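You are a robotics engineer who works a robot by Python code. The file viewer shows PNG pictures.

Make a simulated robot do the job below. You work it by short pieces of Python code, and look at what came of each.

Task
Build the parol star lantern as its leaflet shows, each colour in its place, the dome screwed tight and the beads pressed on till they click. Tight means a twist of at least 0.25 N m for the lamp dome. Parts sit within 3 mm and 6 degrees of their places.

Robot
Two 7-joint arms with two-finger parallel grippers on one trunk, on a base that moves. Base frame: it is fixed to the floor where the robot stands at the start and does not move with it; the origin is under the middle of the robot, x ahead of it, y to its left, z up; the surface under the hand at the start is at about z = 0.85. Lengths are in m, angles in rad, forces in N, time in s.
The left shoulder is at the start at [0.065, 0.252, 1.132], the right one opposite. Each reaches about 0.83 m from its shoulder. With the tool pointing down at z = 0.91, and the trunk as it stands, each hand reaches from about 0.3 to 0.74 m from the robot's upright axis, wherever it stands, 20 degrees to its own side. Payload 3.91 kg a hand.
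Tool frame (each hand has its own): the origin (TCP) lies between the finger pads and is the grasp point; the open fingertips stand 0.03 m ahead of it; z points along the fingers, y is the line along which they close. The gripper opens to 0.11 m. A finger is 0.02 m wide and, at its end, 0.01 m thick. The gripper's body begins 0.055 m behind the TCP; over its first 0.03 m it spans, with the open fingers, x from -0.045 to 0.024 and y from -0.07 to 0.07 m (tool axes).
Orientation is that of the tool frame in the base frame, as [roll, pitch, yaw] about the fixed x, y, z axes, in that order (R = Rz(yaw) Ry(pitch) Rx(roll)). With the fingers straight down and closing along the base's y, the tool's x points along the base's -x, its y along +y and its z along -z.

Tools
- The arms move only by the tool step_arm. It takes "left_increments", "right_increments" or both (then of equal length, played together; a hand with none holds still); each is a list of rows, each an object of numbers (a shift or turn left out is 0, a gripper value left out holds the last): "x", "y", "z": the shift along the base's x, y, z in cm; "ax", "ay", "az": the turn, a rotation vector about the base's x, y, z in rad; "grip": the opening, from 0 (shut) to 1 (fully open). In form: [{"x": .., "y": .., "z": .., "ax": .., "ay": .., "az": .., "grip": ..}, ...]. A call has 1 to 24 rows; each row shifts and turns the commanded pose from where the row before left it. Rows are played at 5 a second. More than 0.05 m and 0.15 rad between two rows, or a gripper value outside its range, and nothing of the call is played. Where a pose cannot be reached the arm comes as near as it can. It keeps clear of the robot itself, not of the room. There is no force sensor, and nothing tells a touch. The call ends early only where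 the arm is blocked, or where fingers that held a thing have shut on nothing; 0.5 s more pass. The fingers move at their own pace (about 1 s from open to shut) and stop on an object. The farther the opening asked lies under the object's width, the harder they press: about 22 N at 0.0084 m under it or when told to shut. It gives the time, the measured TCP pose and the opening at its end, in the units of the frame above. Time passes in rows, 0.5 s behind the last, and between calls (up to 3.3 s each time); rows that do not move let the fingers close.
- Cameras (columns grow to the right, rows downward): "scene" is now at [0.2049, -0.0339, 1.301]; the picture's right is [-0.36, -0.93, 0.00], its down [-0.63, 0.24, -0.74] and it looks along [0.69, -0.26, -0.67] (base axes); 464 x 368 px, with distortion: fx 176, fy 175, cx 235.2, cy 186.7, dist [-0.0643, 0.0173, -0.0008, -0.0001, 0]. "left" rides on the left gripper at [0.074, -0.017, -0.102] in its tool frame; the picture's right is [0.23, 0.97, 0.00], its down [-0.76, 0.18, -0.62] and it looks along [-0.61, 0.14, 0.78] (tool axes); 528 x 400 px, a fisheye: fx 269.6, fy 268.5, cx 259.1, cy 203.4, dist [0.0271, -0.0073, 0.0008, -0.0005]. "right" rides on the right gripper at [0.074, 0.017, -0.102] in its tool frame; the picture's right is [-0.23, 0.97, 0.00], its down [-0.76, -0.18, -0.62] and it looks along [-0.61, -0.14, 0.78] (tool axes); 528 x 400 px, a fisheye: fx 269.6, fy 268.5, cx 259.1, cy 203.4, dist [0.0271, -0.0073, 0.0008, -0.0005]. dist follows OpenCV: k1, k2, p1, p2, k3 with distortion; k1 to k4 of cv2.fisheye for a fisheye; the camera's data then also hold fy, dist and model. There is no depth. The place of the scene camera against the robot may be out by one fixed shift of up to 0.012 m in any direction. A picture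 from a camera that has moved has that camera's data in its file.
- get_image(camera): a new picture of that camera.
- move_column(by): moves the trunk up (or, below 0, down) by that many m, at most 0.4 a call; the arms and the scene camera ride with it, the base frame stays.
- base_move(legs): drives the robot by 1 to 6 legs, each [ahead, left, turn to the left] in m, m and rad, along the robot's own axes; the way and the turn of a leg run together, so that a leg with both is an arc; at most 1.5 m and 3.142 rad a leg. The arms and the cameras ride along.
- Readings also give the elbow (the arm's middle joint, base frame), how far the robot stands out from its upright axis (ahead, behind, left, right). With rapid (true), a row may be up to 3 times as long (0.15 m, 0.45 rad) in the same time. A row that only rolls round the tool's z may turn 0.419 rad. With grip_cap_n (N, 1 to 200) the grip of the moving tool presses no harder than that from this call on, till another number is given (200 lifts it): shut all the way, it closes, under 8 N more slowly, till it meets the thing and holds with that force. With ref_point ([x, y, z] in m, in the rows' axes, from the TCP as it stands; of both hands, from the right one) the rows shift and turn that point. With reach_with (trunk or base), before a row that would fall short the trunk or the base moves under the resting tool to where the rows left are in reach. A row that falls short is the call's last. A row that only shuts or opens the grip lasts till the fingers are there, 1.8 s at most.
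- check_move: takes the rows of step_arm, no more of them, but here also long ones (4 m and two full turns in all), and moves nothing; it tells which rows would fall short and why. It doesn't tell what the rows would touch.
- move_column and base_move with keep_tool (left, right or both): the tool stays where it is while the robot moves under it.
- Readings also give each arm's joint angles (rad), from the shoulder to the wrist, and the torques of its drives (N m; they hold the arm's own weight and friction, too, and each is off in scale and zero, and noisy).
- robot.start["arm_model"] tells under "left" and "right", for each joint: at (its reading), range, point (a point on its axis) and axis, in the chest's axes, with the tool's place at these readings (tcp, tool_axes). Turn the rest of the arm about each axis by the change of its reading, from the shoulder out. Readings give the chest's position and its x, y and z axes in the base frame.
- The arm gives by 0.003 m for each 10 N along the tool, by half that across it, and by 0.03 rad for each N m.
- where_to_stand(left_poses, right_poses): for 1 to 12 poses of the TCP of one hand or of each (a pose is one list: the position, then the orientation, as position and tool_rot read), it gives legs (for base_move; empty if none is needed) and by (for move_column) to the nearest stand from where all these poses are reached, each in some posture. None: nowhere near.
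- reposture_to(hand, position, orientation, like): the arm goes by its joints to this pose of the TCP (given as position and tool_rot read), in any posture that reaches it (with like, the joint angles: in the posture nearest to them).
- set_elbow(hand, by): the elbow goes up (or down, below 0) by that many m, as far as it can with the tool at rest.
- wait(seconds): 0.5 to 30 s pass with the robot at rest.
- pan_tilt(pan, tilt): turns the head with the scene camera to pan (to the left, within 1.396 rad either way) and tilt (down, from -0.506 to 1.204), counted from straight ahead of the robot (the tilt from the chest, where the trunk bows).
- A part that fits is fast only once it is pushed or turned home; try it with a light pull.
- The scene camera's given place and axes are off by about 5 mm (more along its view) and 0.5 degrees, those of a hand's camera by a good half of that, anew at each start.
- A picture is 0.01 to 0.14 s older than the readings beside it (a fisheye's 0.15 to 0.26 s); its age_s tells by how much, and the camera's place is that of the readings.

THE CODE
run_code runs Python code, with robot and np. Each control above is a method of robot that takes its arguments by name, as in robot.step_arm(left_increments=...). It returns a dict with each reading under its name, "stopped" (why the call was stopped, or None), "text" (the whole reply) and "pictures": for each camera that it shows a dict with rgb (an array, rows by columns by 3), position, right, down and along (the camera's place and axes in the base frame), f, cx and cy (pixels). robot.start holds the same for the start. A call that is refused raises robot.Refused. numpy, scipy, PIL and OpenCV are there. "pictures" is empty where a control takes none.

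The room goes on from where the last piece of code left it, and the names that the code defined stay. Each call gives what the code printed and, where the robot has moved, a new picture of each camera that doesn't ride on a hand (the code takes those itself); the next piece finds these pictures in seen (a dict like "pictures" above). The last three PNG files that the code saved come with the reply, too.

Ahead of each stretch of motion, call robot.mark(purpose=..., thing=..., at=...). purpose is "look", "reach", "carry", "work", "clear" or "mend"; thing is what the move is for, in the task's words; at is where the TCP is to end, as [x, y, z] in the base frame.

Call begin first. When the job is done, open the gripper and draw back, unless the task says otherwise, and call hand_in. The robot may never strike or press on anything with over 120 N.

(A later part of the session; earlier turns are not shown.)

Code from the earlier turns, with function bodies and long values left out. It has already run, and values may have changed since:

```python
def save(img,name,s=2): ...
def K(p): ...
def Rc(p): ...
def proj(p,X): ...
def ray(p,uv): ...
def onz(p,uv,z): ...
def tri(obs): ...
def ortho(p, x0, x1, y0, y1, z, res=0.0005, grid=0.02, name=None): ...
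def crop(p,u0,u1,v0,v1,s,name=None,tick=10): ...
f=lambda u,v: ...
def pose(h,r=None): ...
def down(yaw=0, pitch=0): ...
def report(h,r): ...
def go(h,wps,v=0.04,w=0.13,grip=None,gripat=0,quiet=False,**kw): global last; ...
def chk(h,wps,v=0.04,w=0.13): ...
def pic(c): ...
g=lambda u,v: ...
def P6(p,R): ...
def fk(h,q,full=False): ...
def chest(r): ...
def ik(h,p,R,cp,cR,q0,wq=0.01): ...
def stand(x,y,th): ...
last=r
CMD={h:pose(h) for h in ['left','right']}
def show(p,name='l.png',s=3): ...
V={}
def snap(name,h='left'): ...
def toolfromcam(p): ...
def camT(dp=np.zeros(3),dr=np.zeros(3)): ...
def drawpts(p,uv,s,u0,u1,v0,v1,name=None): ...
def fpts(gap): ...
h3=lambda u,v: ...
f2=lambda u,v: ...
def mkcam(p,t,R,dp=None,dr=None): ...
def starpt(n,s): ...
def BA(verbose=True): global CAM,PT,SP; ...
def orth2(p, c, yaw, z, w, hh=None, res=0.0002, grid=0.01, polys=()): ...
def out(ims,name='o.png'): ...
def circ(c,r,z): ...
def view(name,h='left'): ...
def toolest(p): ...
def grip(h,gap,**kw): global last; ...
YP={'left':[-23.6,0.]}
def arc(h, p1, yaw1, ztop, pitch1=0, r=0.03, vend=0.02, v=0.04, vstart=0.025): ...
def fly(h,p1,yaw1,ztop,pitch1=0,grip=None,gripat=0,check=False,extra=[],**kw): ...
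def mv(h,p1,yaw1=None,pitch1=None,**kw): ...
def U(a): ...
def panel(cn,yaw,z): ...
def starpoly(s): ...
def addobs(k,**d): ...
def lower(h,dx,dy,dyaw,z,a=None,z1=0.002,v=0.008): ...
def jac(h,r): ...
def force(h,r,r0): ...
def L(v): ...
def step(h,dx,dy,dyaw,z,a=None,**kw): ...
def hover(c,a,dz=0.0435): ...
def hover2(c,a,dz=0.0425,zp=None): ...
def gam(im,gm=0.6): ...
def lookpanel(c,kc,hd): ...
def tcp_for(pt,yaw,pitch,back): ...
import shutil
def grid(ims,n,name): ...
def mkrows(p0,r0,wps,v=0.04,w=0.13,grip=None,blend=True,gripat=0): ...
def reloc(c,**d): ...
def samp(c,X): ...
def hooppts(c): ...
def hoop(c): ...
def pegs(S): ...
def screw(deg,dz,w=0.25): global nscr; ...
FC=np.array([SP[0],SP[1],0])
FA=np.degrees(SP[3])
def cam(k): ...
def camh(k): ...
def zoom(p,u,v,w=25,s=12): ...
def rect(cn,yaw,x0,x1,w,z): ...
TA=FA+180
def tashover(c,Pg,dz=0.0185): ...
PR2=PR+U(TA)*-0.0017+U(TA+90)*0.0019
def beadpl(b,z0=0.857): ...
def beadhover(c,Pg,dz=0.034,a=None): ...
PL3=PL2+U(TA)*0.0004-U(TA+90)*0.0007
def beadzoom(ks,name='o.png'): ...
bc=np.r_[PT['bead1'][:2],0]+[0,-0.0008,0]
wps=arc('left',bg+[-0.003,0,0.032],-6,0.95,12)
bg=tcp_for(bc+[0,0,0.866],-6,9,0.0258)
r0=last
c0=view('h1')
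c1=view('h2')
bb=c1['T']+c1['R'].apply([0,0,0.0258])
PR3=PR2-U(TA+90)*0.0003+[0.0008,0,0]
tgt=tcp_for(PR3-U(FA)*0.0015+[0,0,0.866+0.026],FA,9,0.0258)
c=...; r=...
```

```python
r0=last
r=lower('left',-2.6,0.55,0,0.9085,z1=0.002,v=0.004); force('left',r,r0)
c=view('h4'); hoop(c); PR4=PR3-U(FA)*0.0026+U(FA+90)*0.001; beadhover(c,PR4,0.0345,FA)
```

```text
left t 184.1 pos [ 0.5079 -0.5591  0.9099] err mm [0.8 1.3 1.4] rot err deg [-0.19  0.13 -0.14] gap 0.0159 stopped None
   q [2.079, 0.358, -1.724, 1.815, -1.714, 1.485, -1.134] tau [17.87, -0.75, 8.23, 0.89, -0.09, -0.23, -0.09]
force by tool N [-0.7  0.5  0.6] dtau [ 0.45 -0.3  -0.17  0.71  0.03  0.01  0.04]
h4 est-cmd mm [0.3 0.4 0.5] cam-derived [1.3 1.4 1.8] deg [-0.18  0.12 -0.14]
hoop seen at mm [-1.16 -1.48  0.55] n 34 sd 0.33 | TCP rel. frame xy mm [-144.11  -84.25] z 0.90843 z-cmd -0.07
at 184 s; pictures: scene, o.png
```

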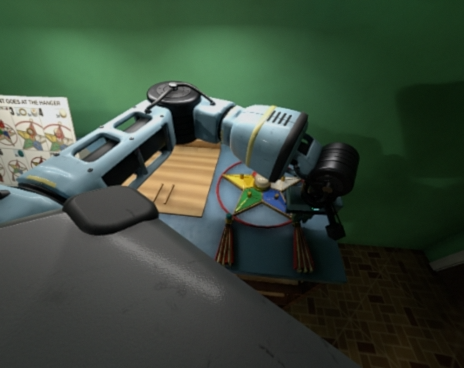

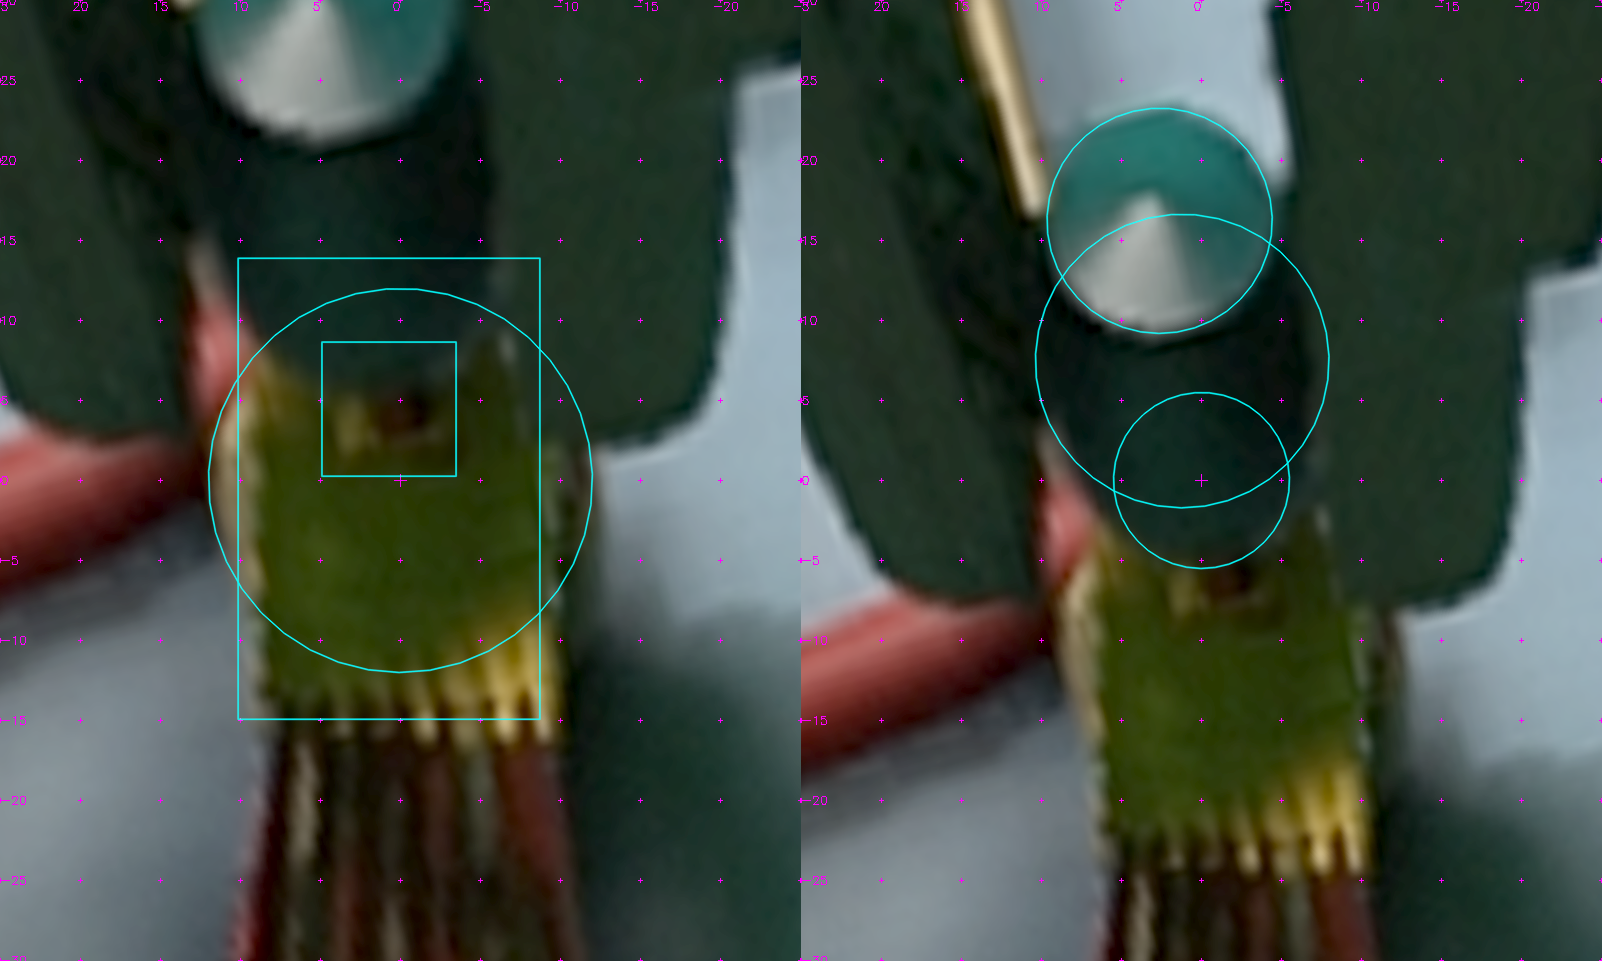

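```python
robot.mark(purpose='work',thing='second bead',at=L(np.r_[CMD['left'][0][:2],0.9]))
r=lower('left',0,-0.6,0,0.8935,z1=0.001,v=0.004); force('left',r,r0)
c=view('h5'); hoop(c); beadzoom(['h4','h5'])
```

```text
left t 185.6 pos [ 0.5072 -0.5596  0.902 ] err mm [0.1 1.4 8.5] rot err deg [-0.26  0.02 -0.15] gap 0.0159 stopped None
   q [2.065, 0.351, -1.735, 1.808, -1.733, 1.477, -1.131] tau [12.51, -1.15, 4.34, 1.13, 0.07, -0.8, 0.0]
force by tool N [ -1.   -1.7 -12.8] dtau [-4.91 -0.7  -4.06  0.95  0.19 -0.56  0.13]
h5 est-cmd mm [0.1 0.4 2.5] cam-derived [0.5 1.5 8.5] deg [-0.28 -0.02 -0.07]
hoop seen at mm [-0.86 -1.2  -4.18] n 12 sd 0.17 | TCP rel. frame xy mm [-144.67  -85.09] z 0.90022 z-cmd 6.72
at 186 s; pictures: scene, o.png
```

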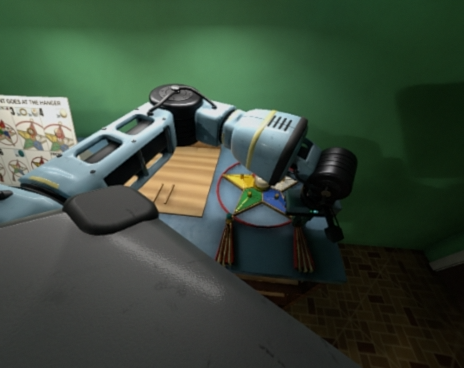

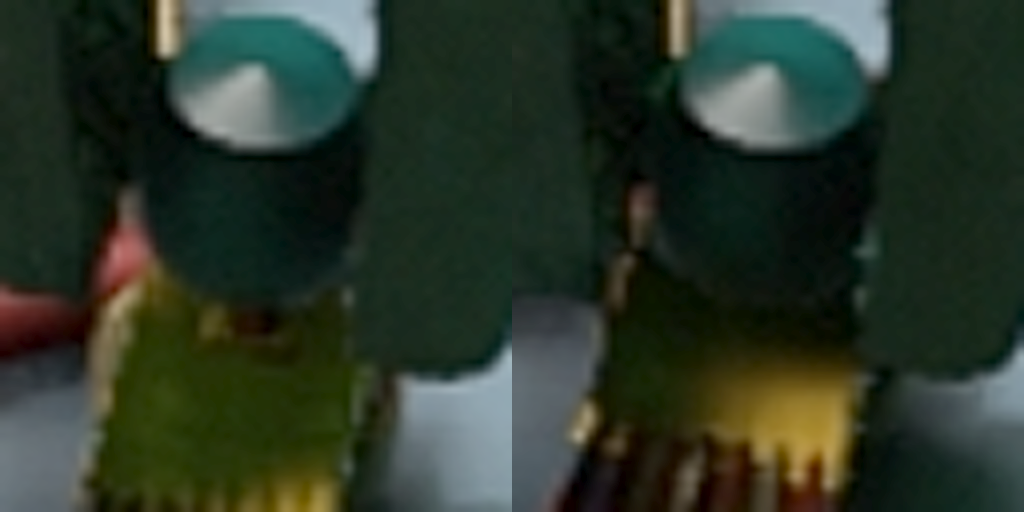

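```python
r=mv('left',CMD['left'][0]-[0,0,0.0035]); force('left',r,r0)
c=view('h6'); hoop(c)
r=mv('left',np.r_[CMD['left'][0][:2],0.9038],v=0.005); force('left',r,r0)
c=view('h7'); hoop(c); beadzoom(['h4','h6','h7']); show(c); show(V['h6'],'a.png')
```

```text
left t 186.7 pos [ 0.5067 -0.5605  0.8994] err mm [-0.4  0.5  9.4] rot err deg [-0.25 -0.67 -0.2 ] gap 0.016 stopped None
   q [2.063, 0.349, -1.738, 1.812, -1.744, 1.477, -1.124] tau [10.83, -1.2, 2.14, 1.17, 0.48, -0.66, -0.01]
force by tool N [ -1.3  -0.2 -17.6] dtau [-6.59 -0.75 -6.26  0.99  0.6  -0.42  0.12]
h6 est-cmd mm [0.2 0.2 3. ] cam-derived [ 1.4  0.7 10.8] deg [-0.22 -0.57 -0.12]
hoop seen at mm [-3.43 -4.62 -1.82] n 8 sd 0.13 | TCP rel. frame xy mm [-142.04  -81.93] z 0.89485 z-cmd 4.85
left t 187.8 pos [ 0.5072 -0.5588  0.9018] err mm [ 0.1  2.2 -2. ] rot err deg [-0.03  0.01 -0.17] gap 0.0159 stopped None
   q [2.068, 0.351, -1.731, 1.812, -1.728, 1.484, -1.131] tau [19.96, 0.09, 9.39, 1.09, -0.15, -0.09, -0.17]
force by tool N [-0.5  1.3  5.2] dtau [ 2.54  0.54  0.99  0.91 -0.03  0.15 -0.04]
h7 est-cmd mm [ 0.3  0.4 -0.4] cam-derived [ 1.7  0.5 -1. ] deg [-0.01 -0.01 -0.12]
hoop seen at mm [-0.69 -0.37  3.45] n 28 sd 0.34 | TCP rel. frame xy mm [-144.66  -85.96] z 0.89991 z-cmd -3.89
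at 188 s; pictures: scene, o.png, l.png, a.png
```

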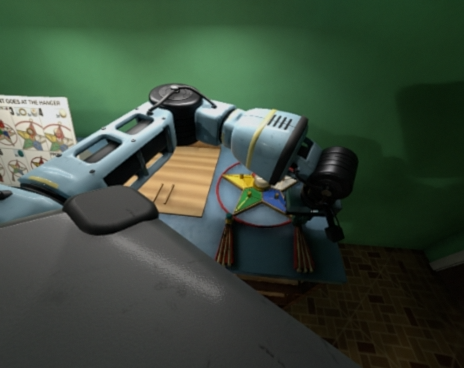

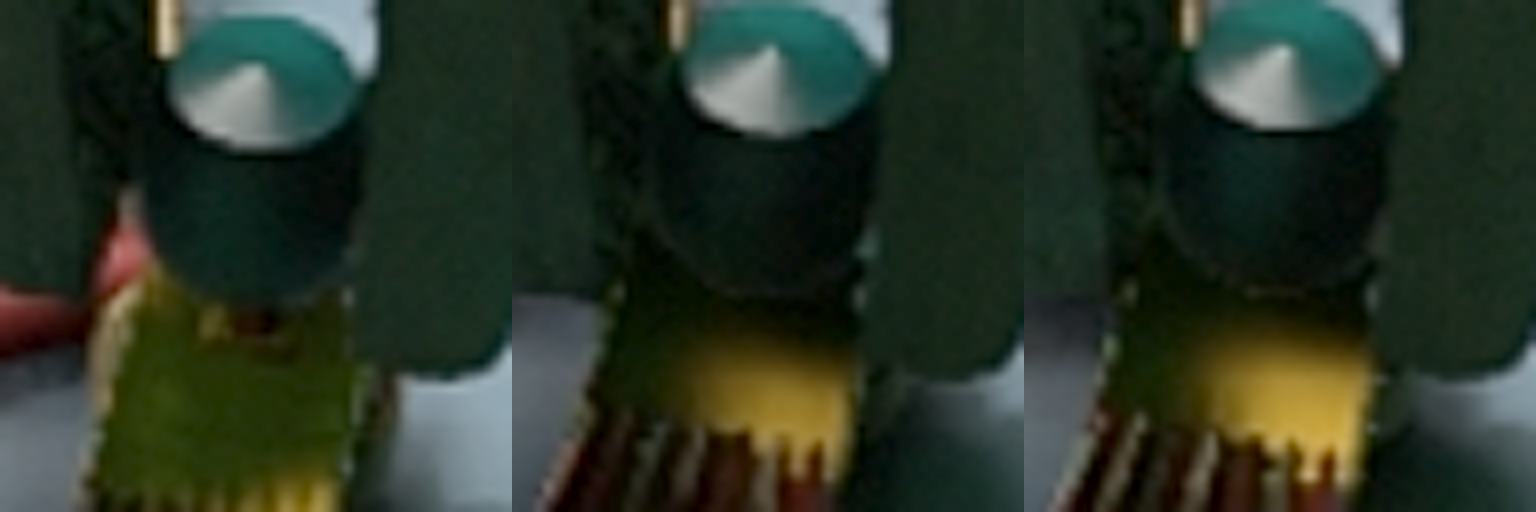

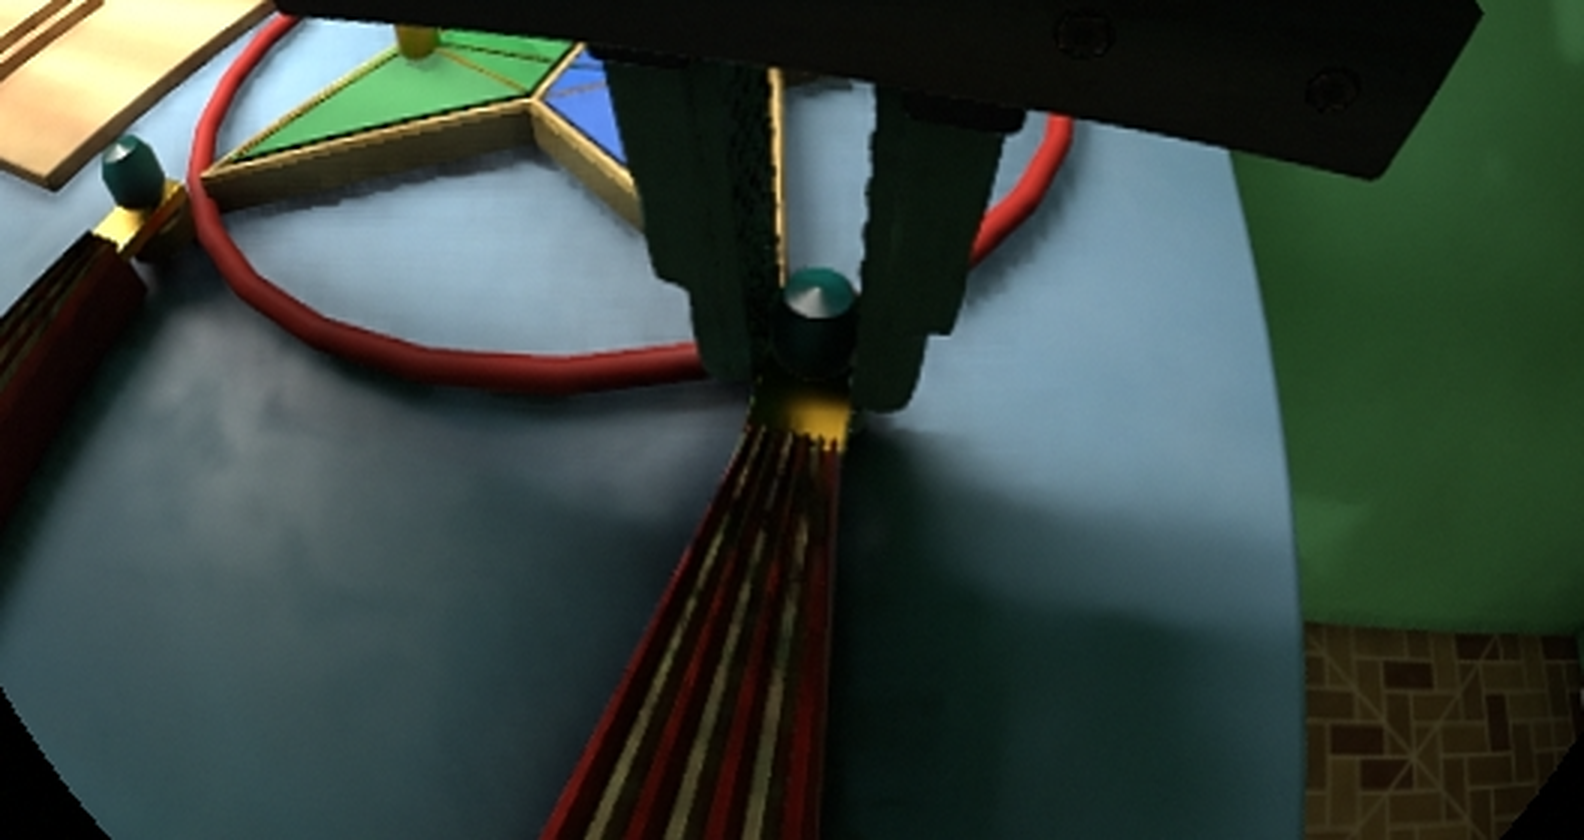

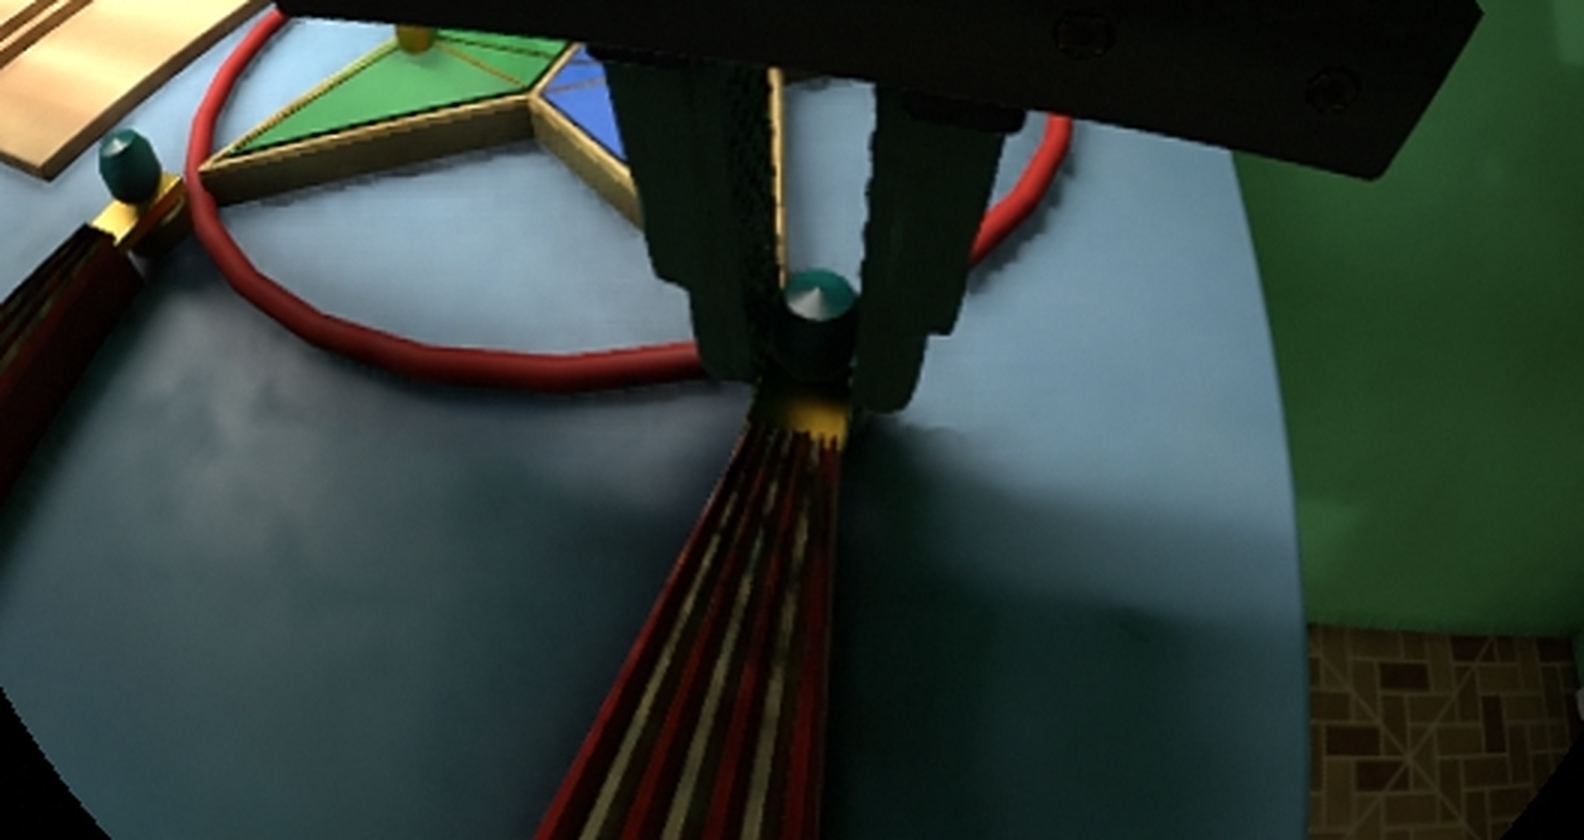

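```python
r=mv('left',np.r_[CMD['left'][0][:2],0.8987],v=0.004); force('left',r,r0)
robot.mark(purpose='clear',thing='second bead',at=[0.51,-0.47,1.09])
grip('left',0.032)
c=view('h8'); hoop(c); beadhover(c,PR4-U(FA+90)*0.0007,c['T'][2]-0.8662,FA); shutil.copy('o.png','a.png')
p=CMD['left'][0]
r=go('left',[(p+[0,0,0.035],down(FA,9),0.025),((0.51,-0.47,1.09),down(FA,0))],grip=0.11,gripat=2); YP['left']=[FA,0]
c=view('z0'); show(c); c=camh('z0')
out([orth2(c,FC-U(FA)*0.045,FA,0.864,0.18,0.24,res=0.0004,grid=0.04)])
```

```text
left t 188.7 pos [ 0.5083 -0.5604  0.8993] err mm [1.2 0.6 0.6] rot err deg [ 0.14 -0.12 -0.14] gap 0.0159 stopped None
   q [2.061, 0.347, -1.737, 1.808, -1.737, 1.48, -1.129] tau [19.27, -0.51, 8.3, 0.43, -0.27, -0.02, -0.06]
force by tool N [0.5 0.9 2.4] dtau [ 1.85 -0.06 -0.1   0.25 -0.15  0.22  0.07]
left t 189.3 pos [ 0.5085 -0.5605  0.8996] err mm [1.4 0.5 0.9] rot err deg [ 0.03 -0.11 -0.16] gap 0.032 stopped None
   q [2.063, 0.347, -1.737, 1.808, -1.737, 1.482, -1.127] tau [17.72, -0.16, 8.18, 1.19, 0.0, -0.16, -0.12]
h8 est-cmd mm [0.4 0.1 0.2] cam-derived [ 1.5 -0.1  0.6] deg [ 0.03 -0.15 -0.11]
hoop seen at mm [-1.7  -2.43  1.51] n 20 sd 0.16 | TCP rel. frame xy mm [-143.49  -84.24] z 0.89742 z-cmd -1.28
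left t 191.3 pos [ 0.5082 -0.4685  1.0911] err mm [-1.8  1.5  1.1] rot err deg [-0.16 -0.1  -0.34] gap 0.1096 stopped None
   q [2.356, 0.623, -1.475, 1.955, -1.23, 1.726, -1.239] tau [16.19, -1.08, 7.75, -1.15, 0.12, -0.15, -0.07]
z0 est-cmd mm [-0.2  0.4  0.3] cam-derived [0.3 1.5 0.6] deg [-0.13 -0.09 -0.29]
hoop seen at mm [-0.34 -0.69  0.75] n 120 sd 0.26 | TCP rel. frame xy mm [-142.57    5.38] z 1.08951 z-cmd -0.49
at 191 s; pictures: scene, a.png, l.png, o.png
```

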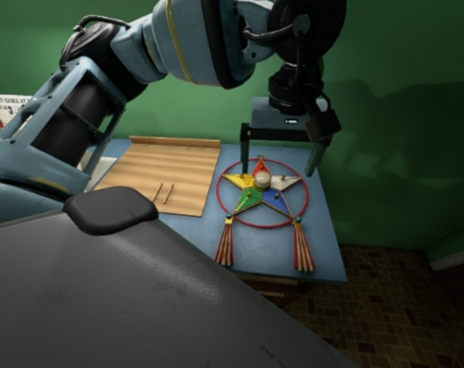

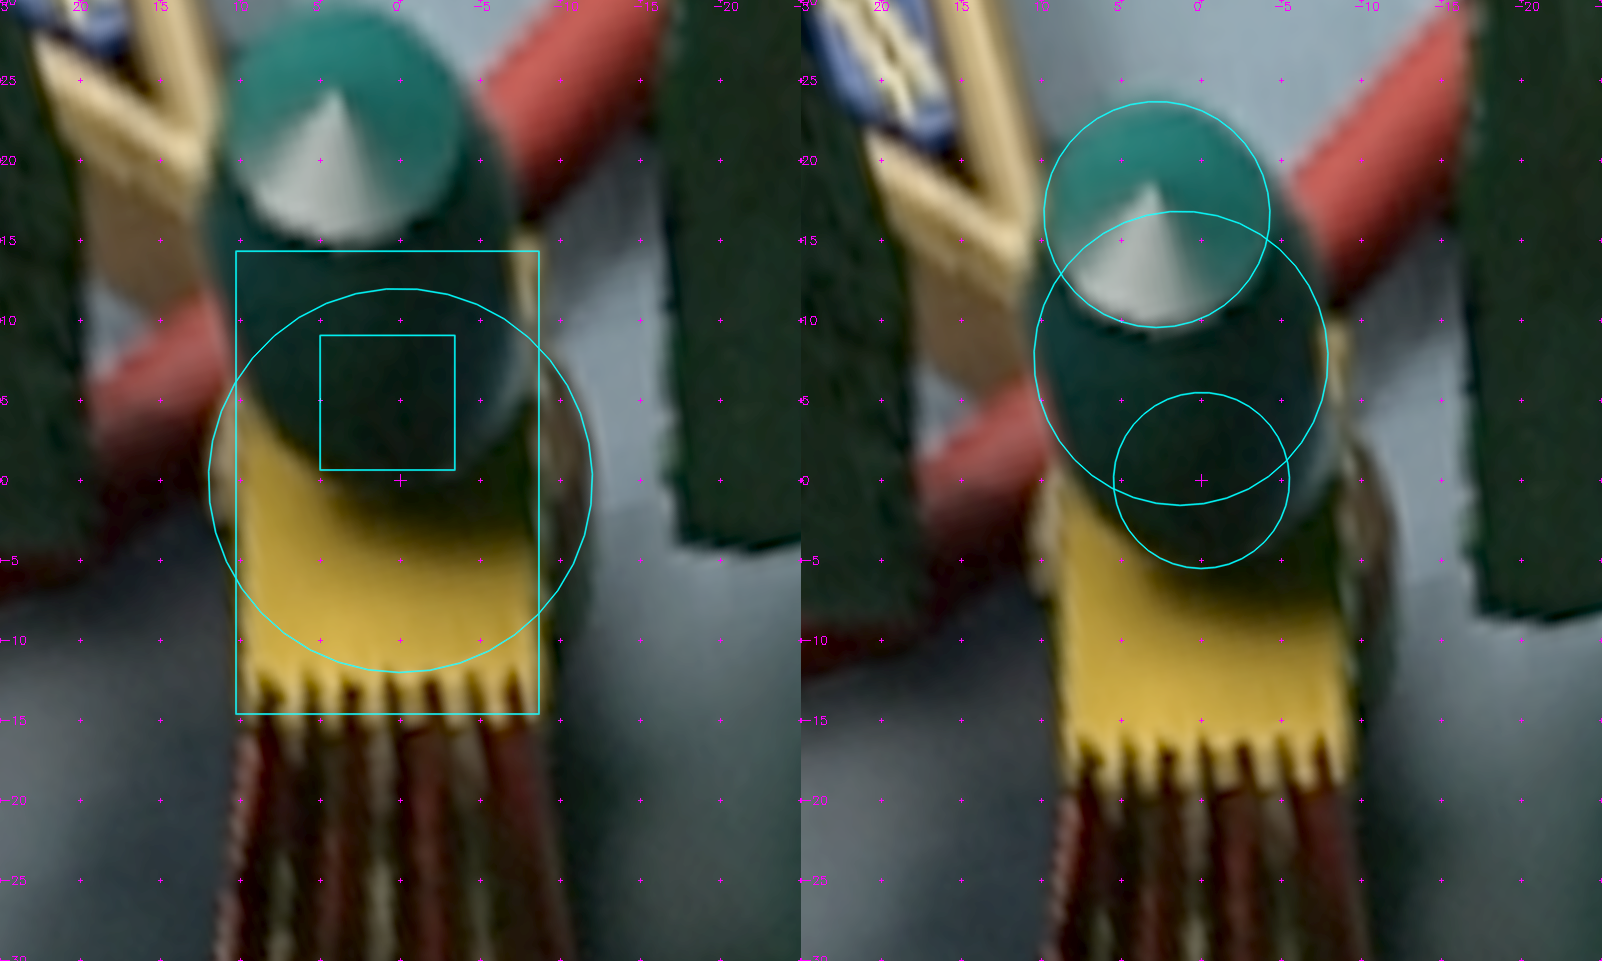

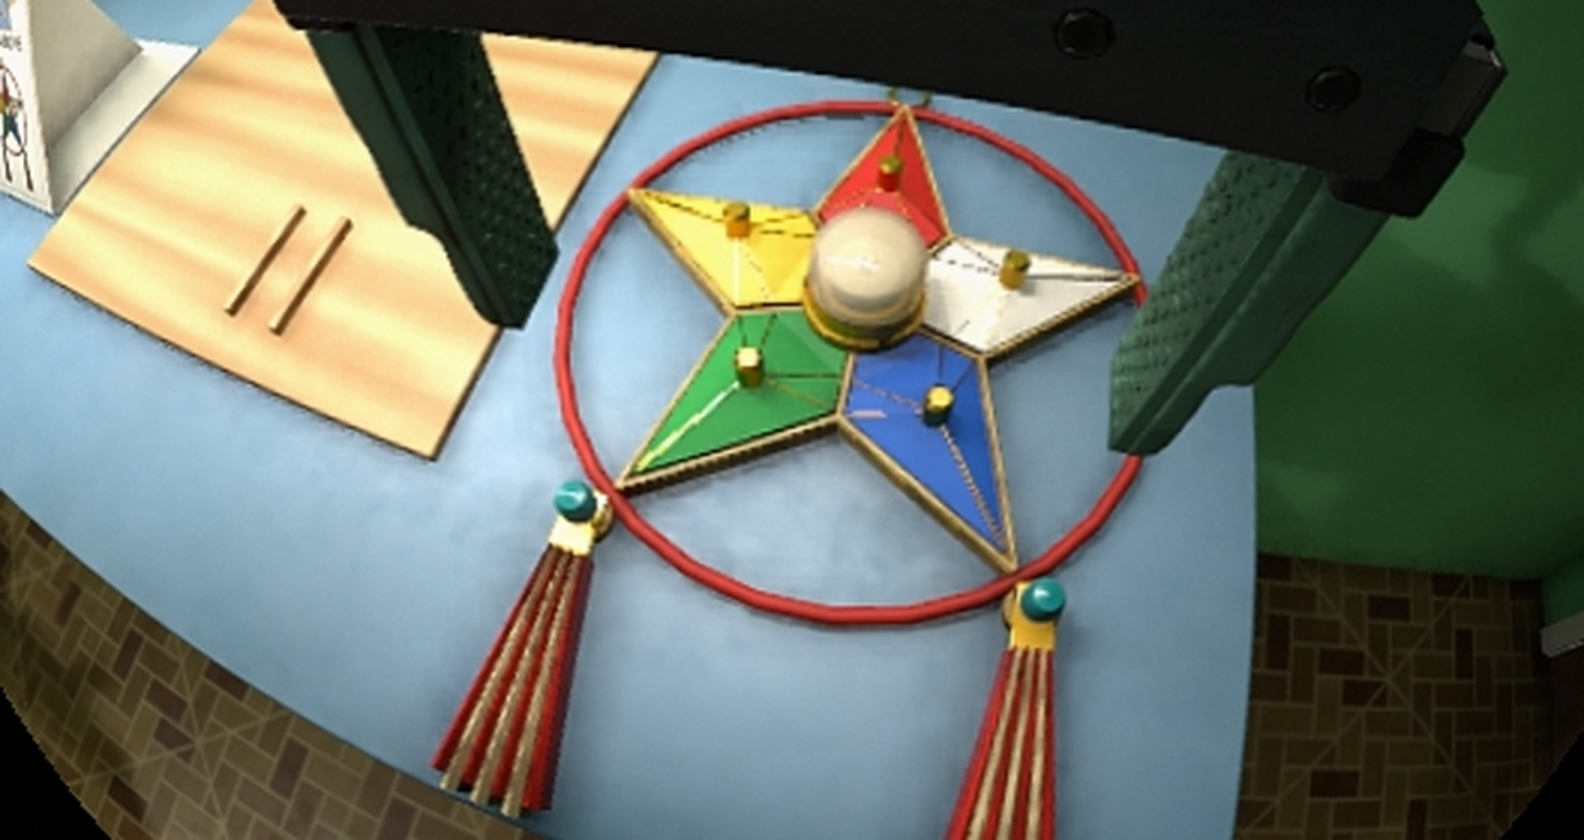

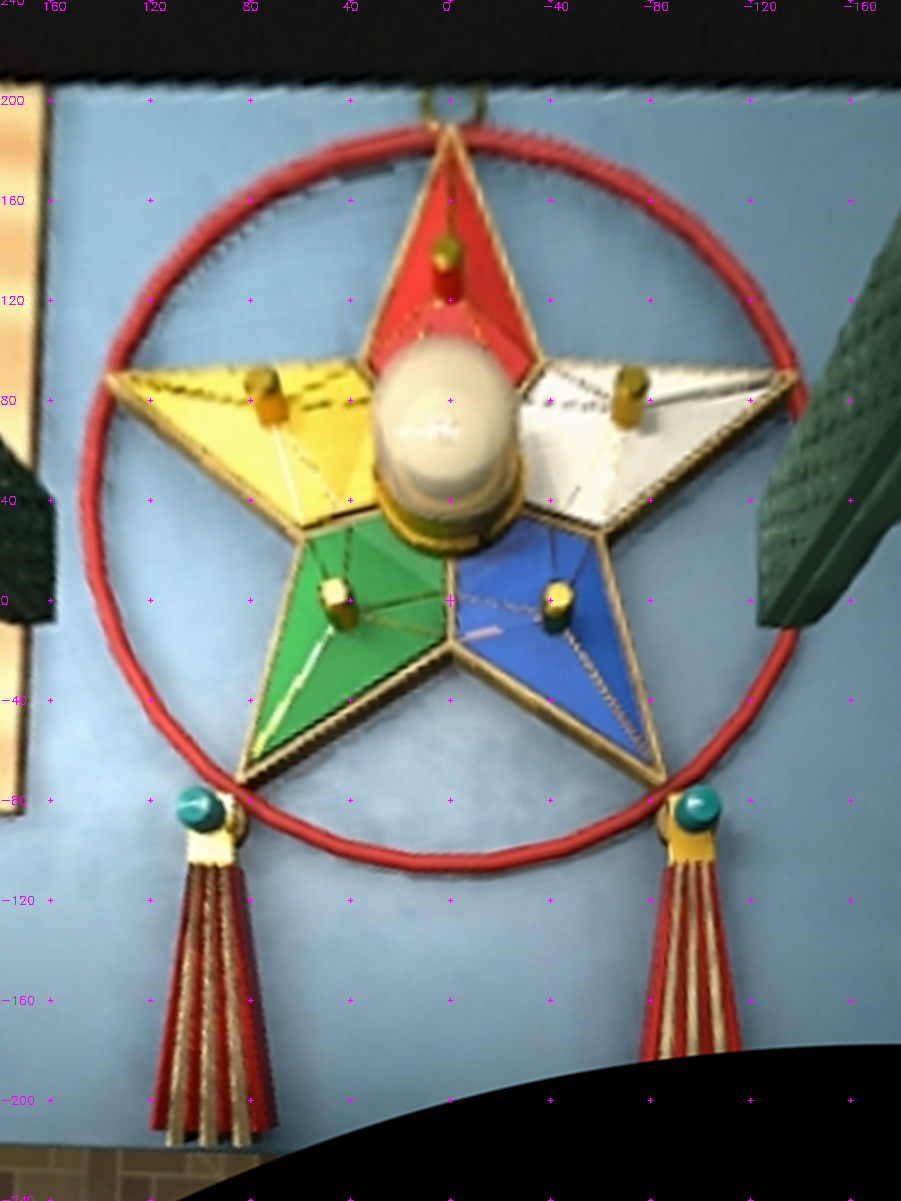

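```python
for n,b,uv in [('red',0,(890,163)),('yellow',72,(736,210)),('green',144,(748,359)),('blue',216,(939,398)),('white',288,(1017,259))]:
    X=onz(c,h3(*uv),0.889)[0]-FC-U(FA+b)*0.0705
    print(n,'radial, sideways mm',round(X@U(FA+b)*1000,1),round(X@U(FA+b+90)*1000,1))
print('tray corner',onz(c,h3(432,458),0.856),PT['trayR'])
out([gam(orth2(c,FC+U(FA+b)*0.0705,FA+b,0.8637,0.04,0.08,res=0.00025,polys=[panel(FC+U(FA+b)*0.0705,FA+b,.8637)]),0.8) for b in (0,72,144,216,288)])
```

```text
red radial, sideways mm 0.4 0.1
yellow radial, sideways mm 1.6 -0.7
green radial, sideways mm -1.1 -0.2
blue radial, sideways mm -0.0 -0.2
white radial, sideways mm 2.0 0.7
tray corner [[ 0.5386 -0.2877  0.856 ]] [ 0.539  -0.2861  0.8563]
at 191 s; pictures: o.png
```

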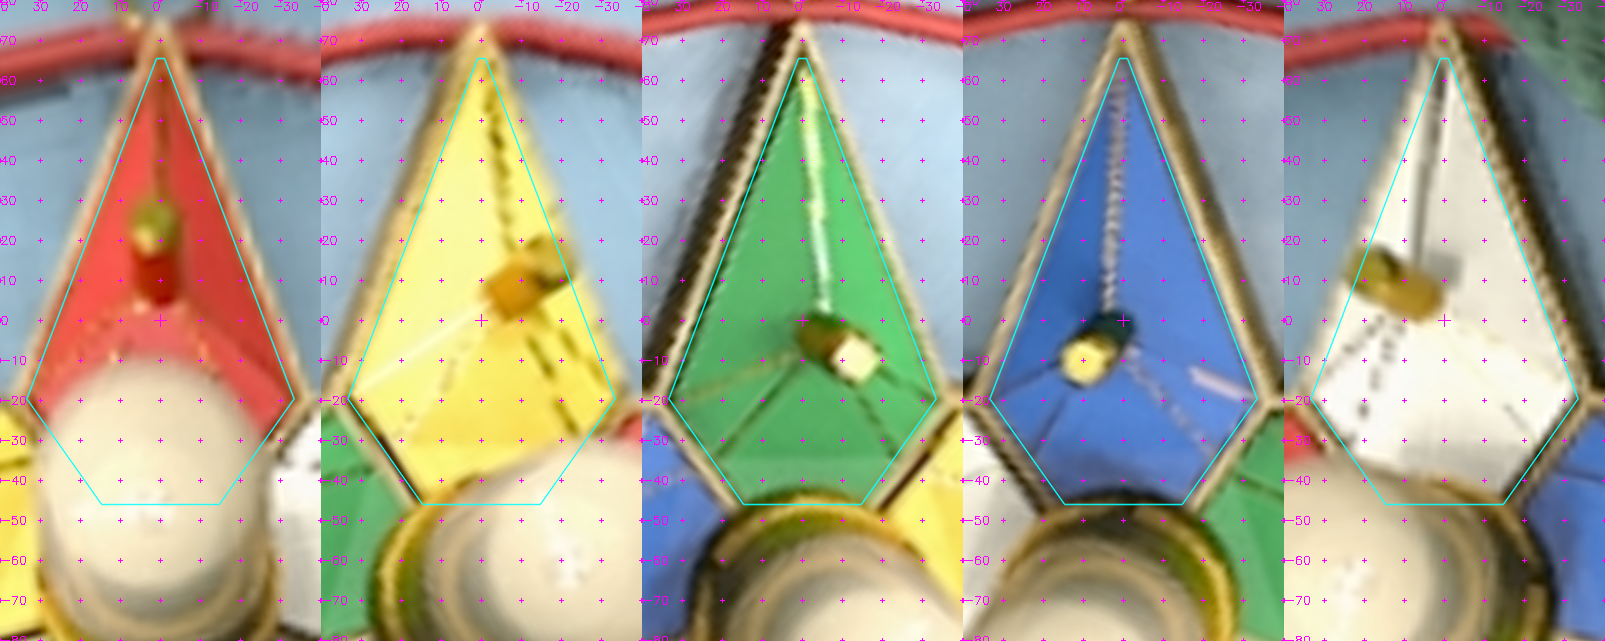

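Request:
hand_in()

```text
Handed in.
```

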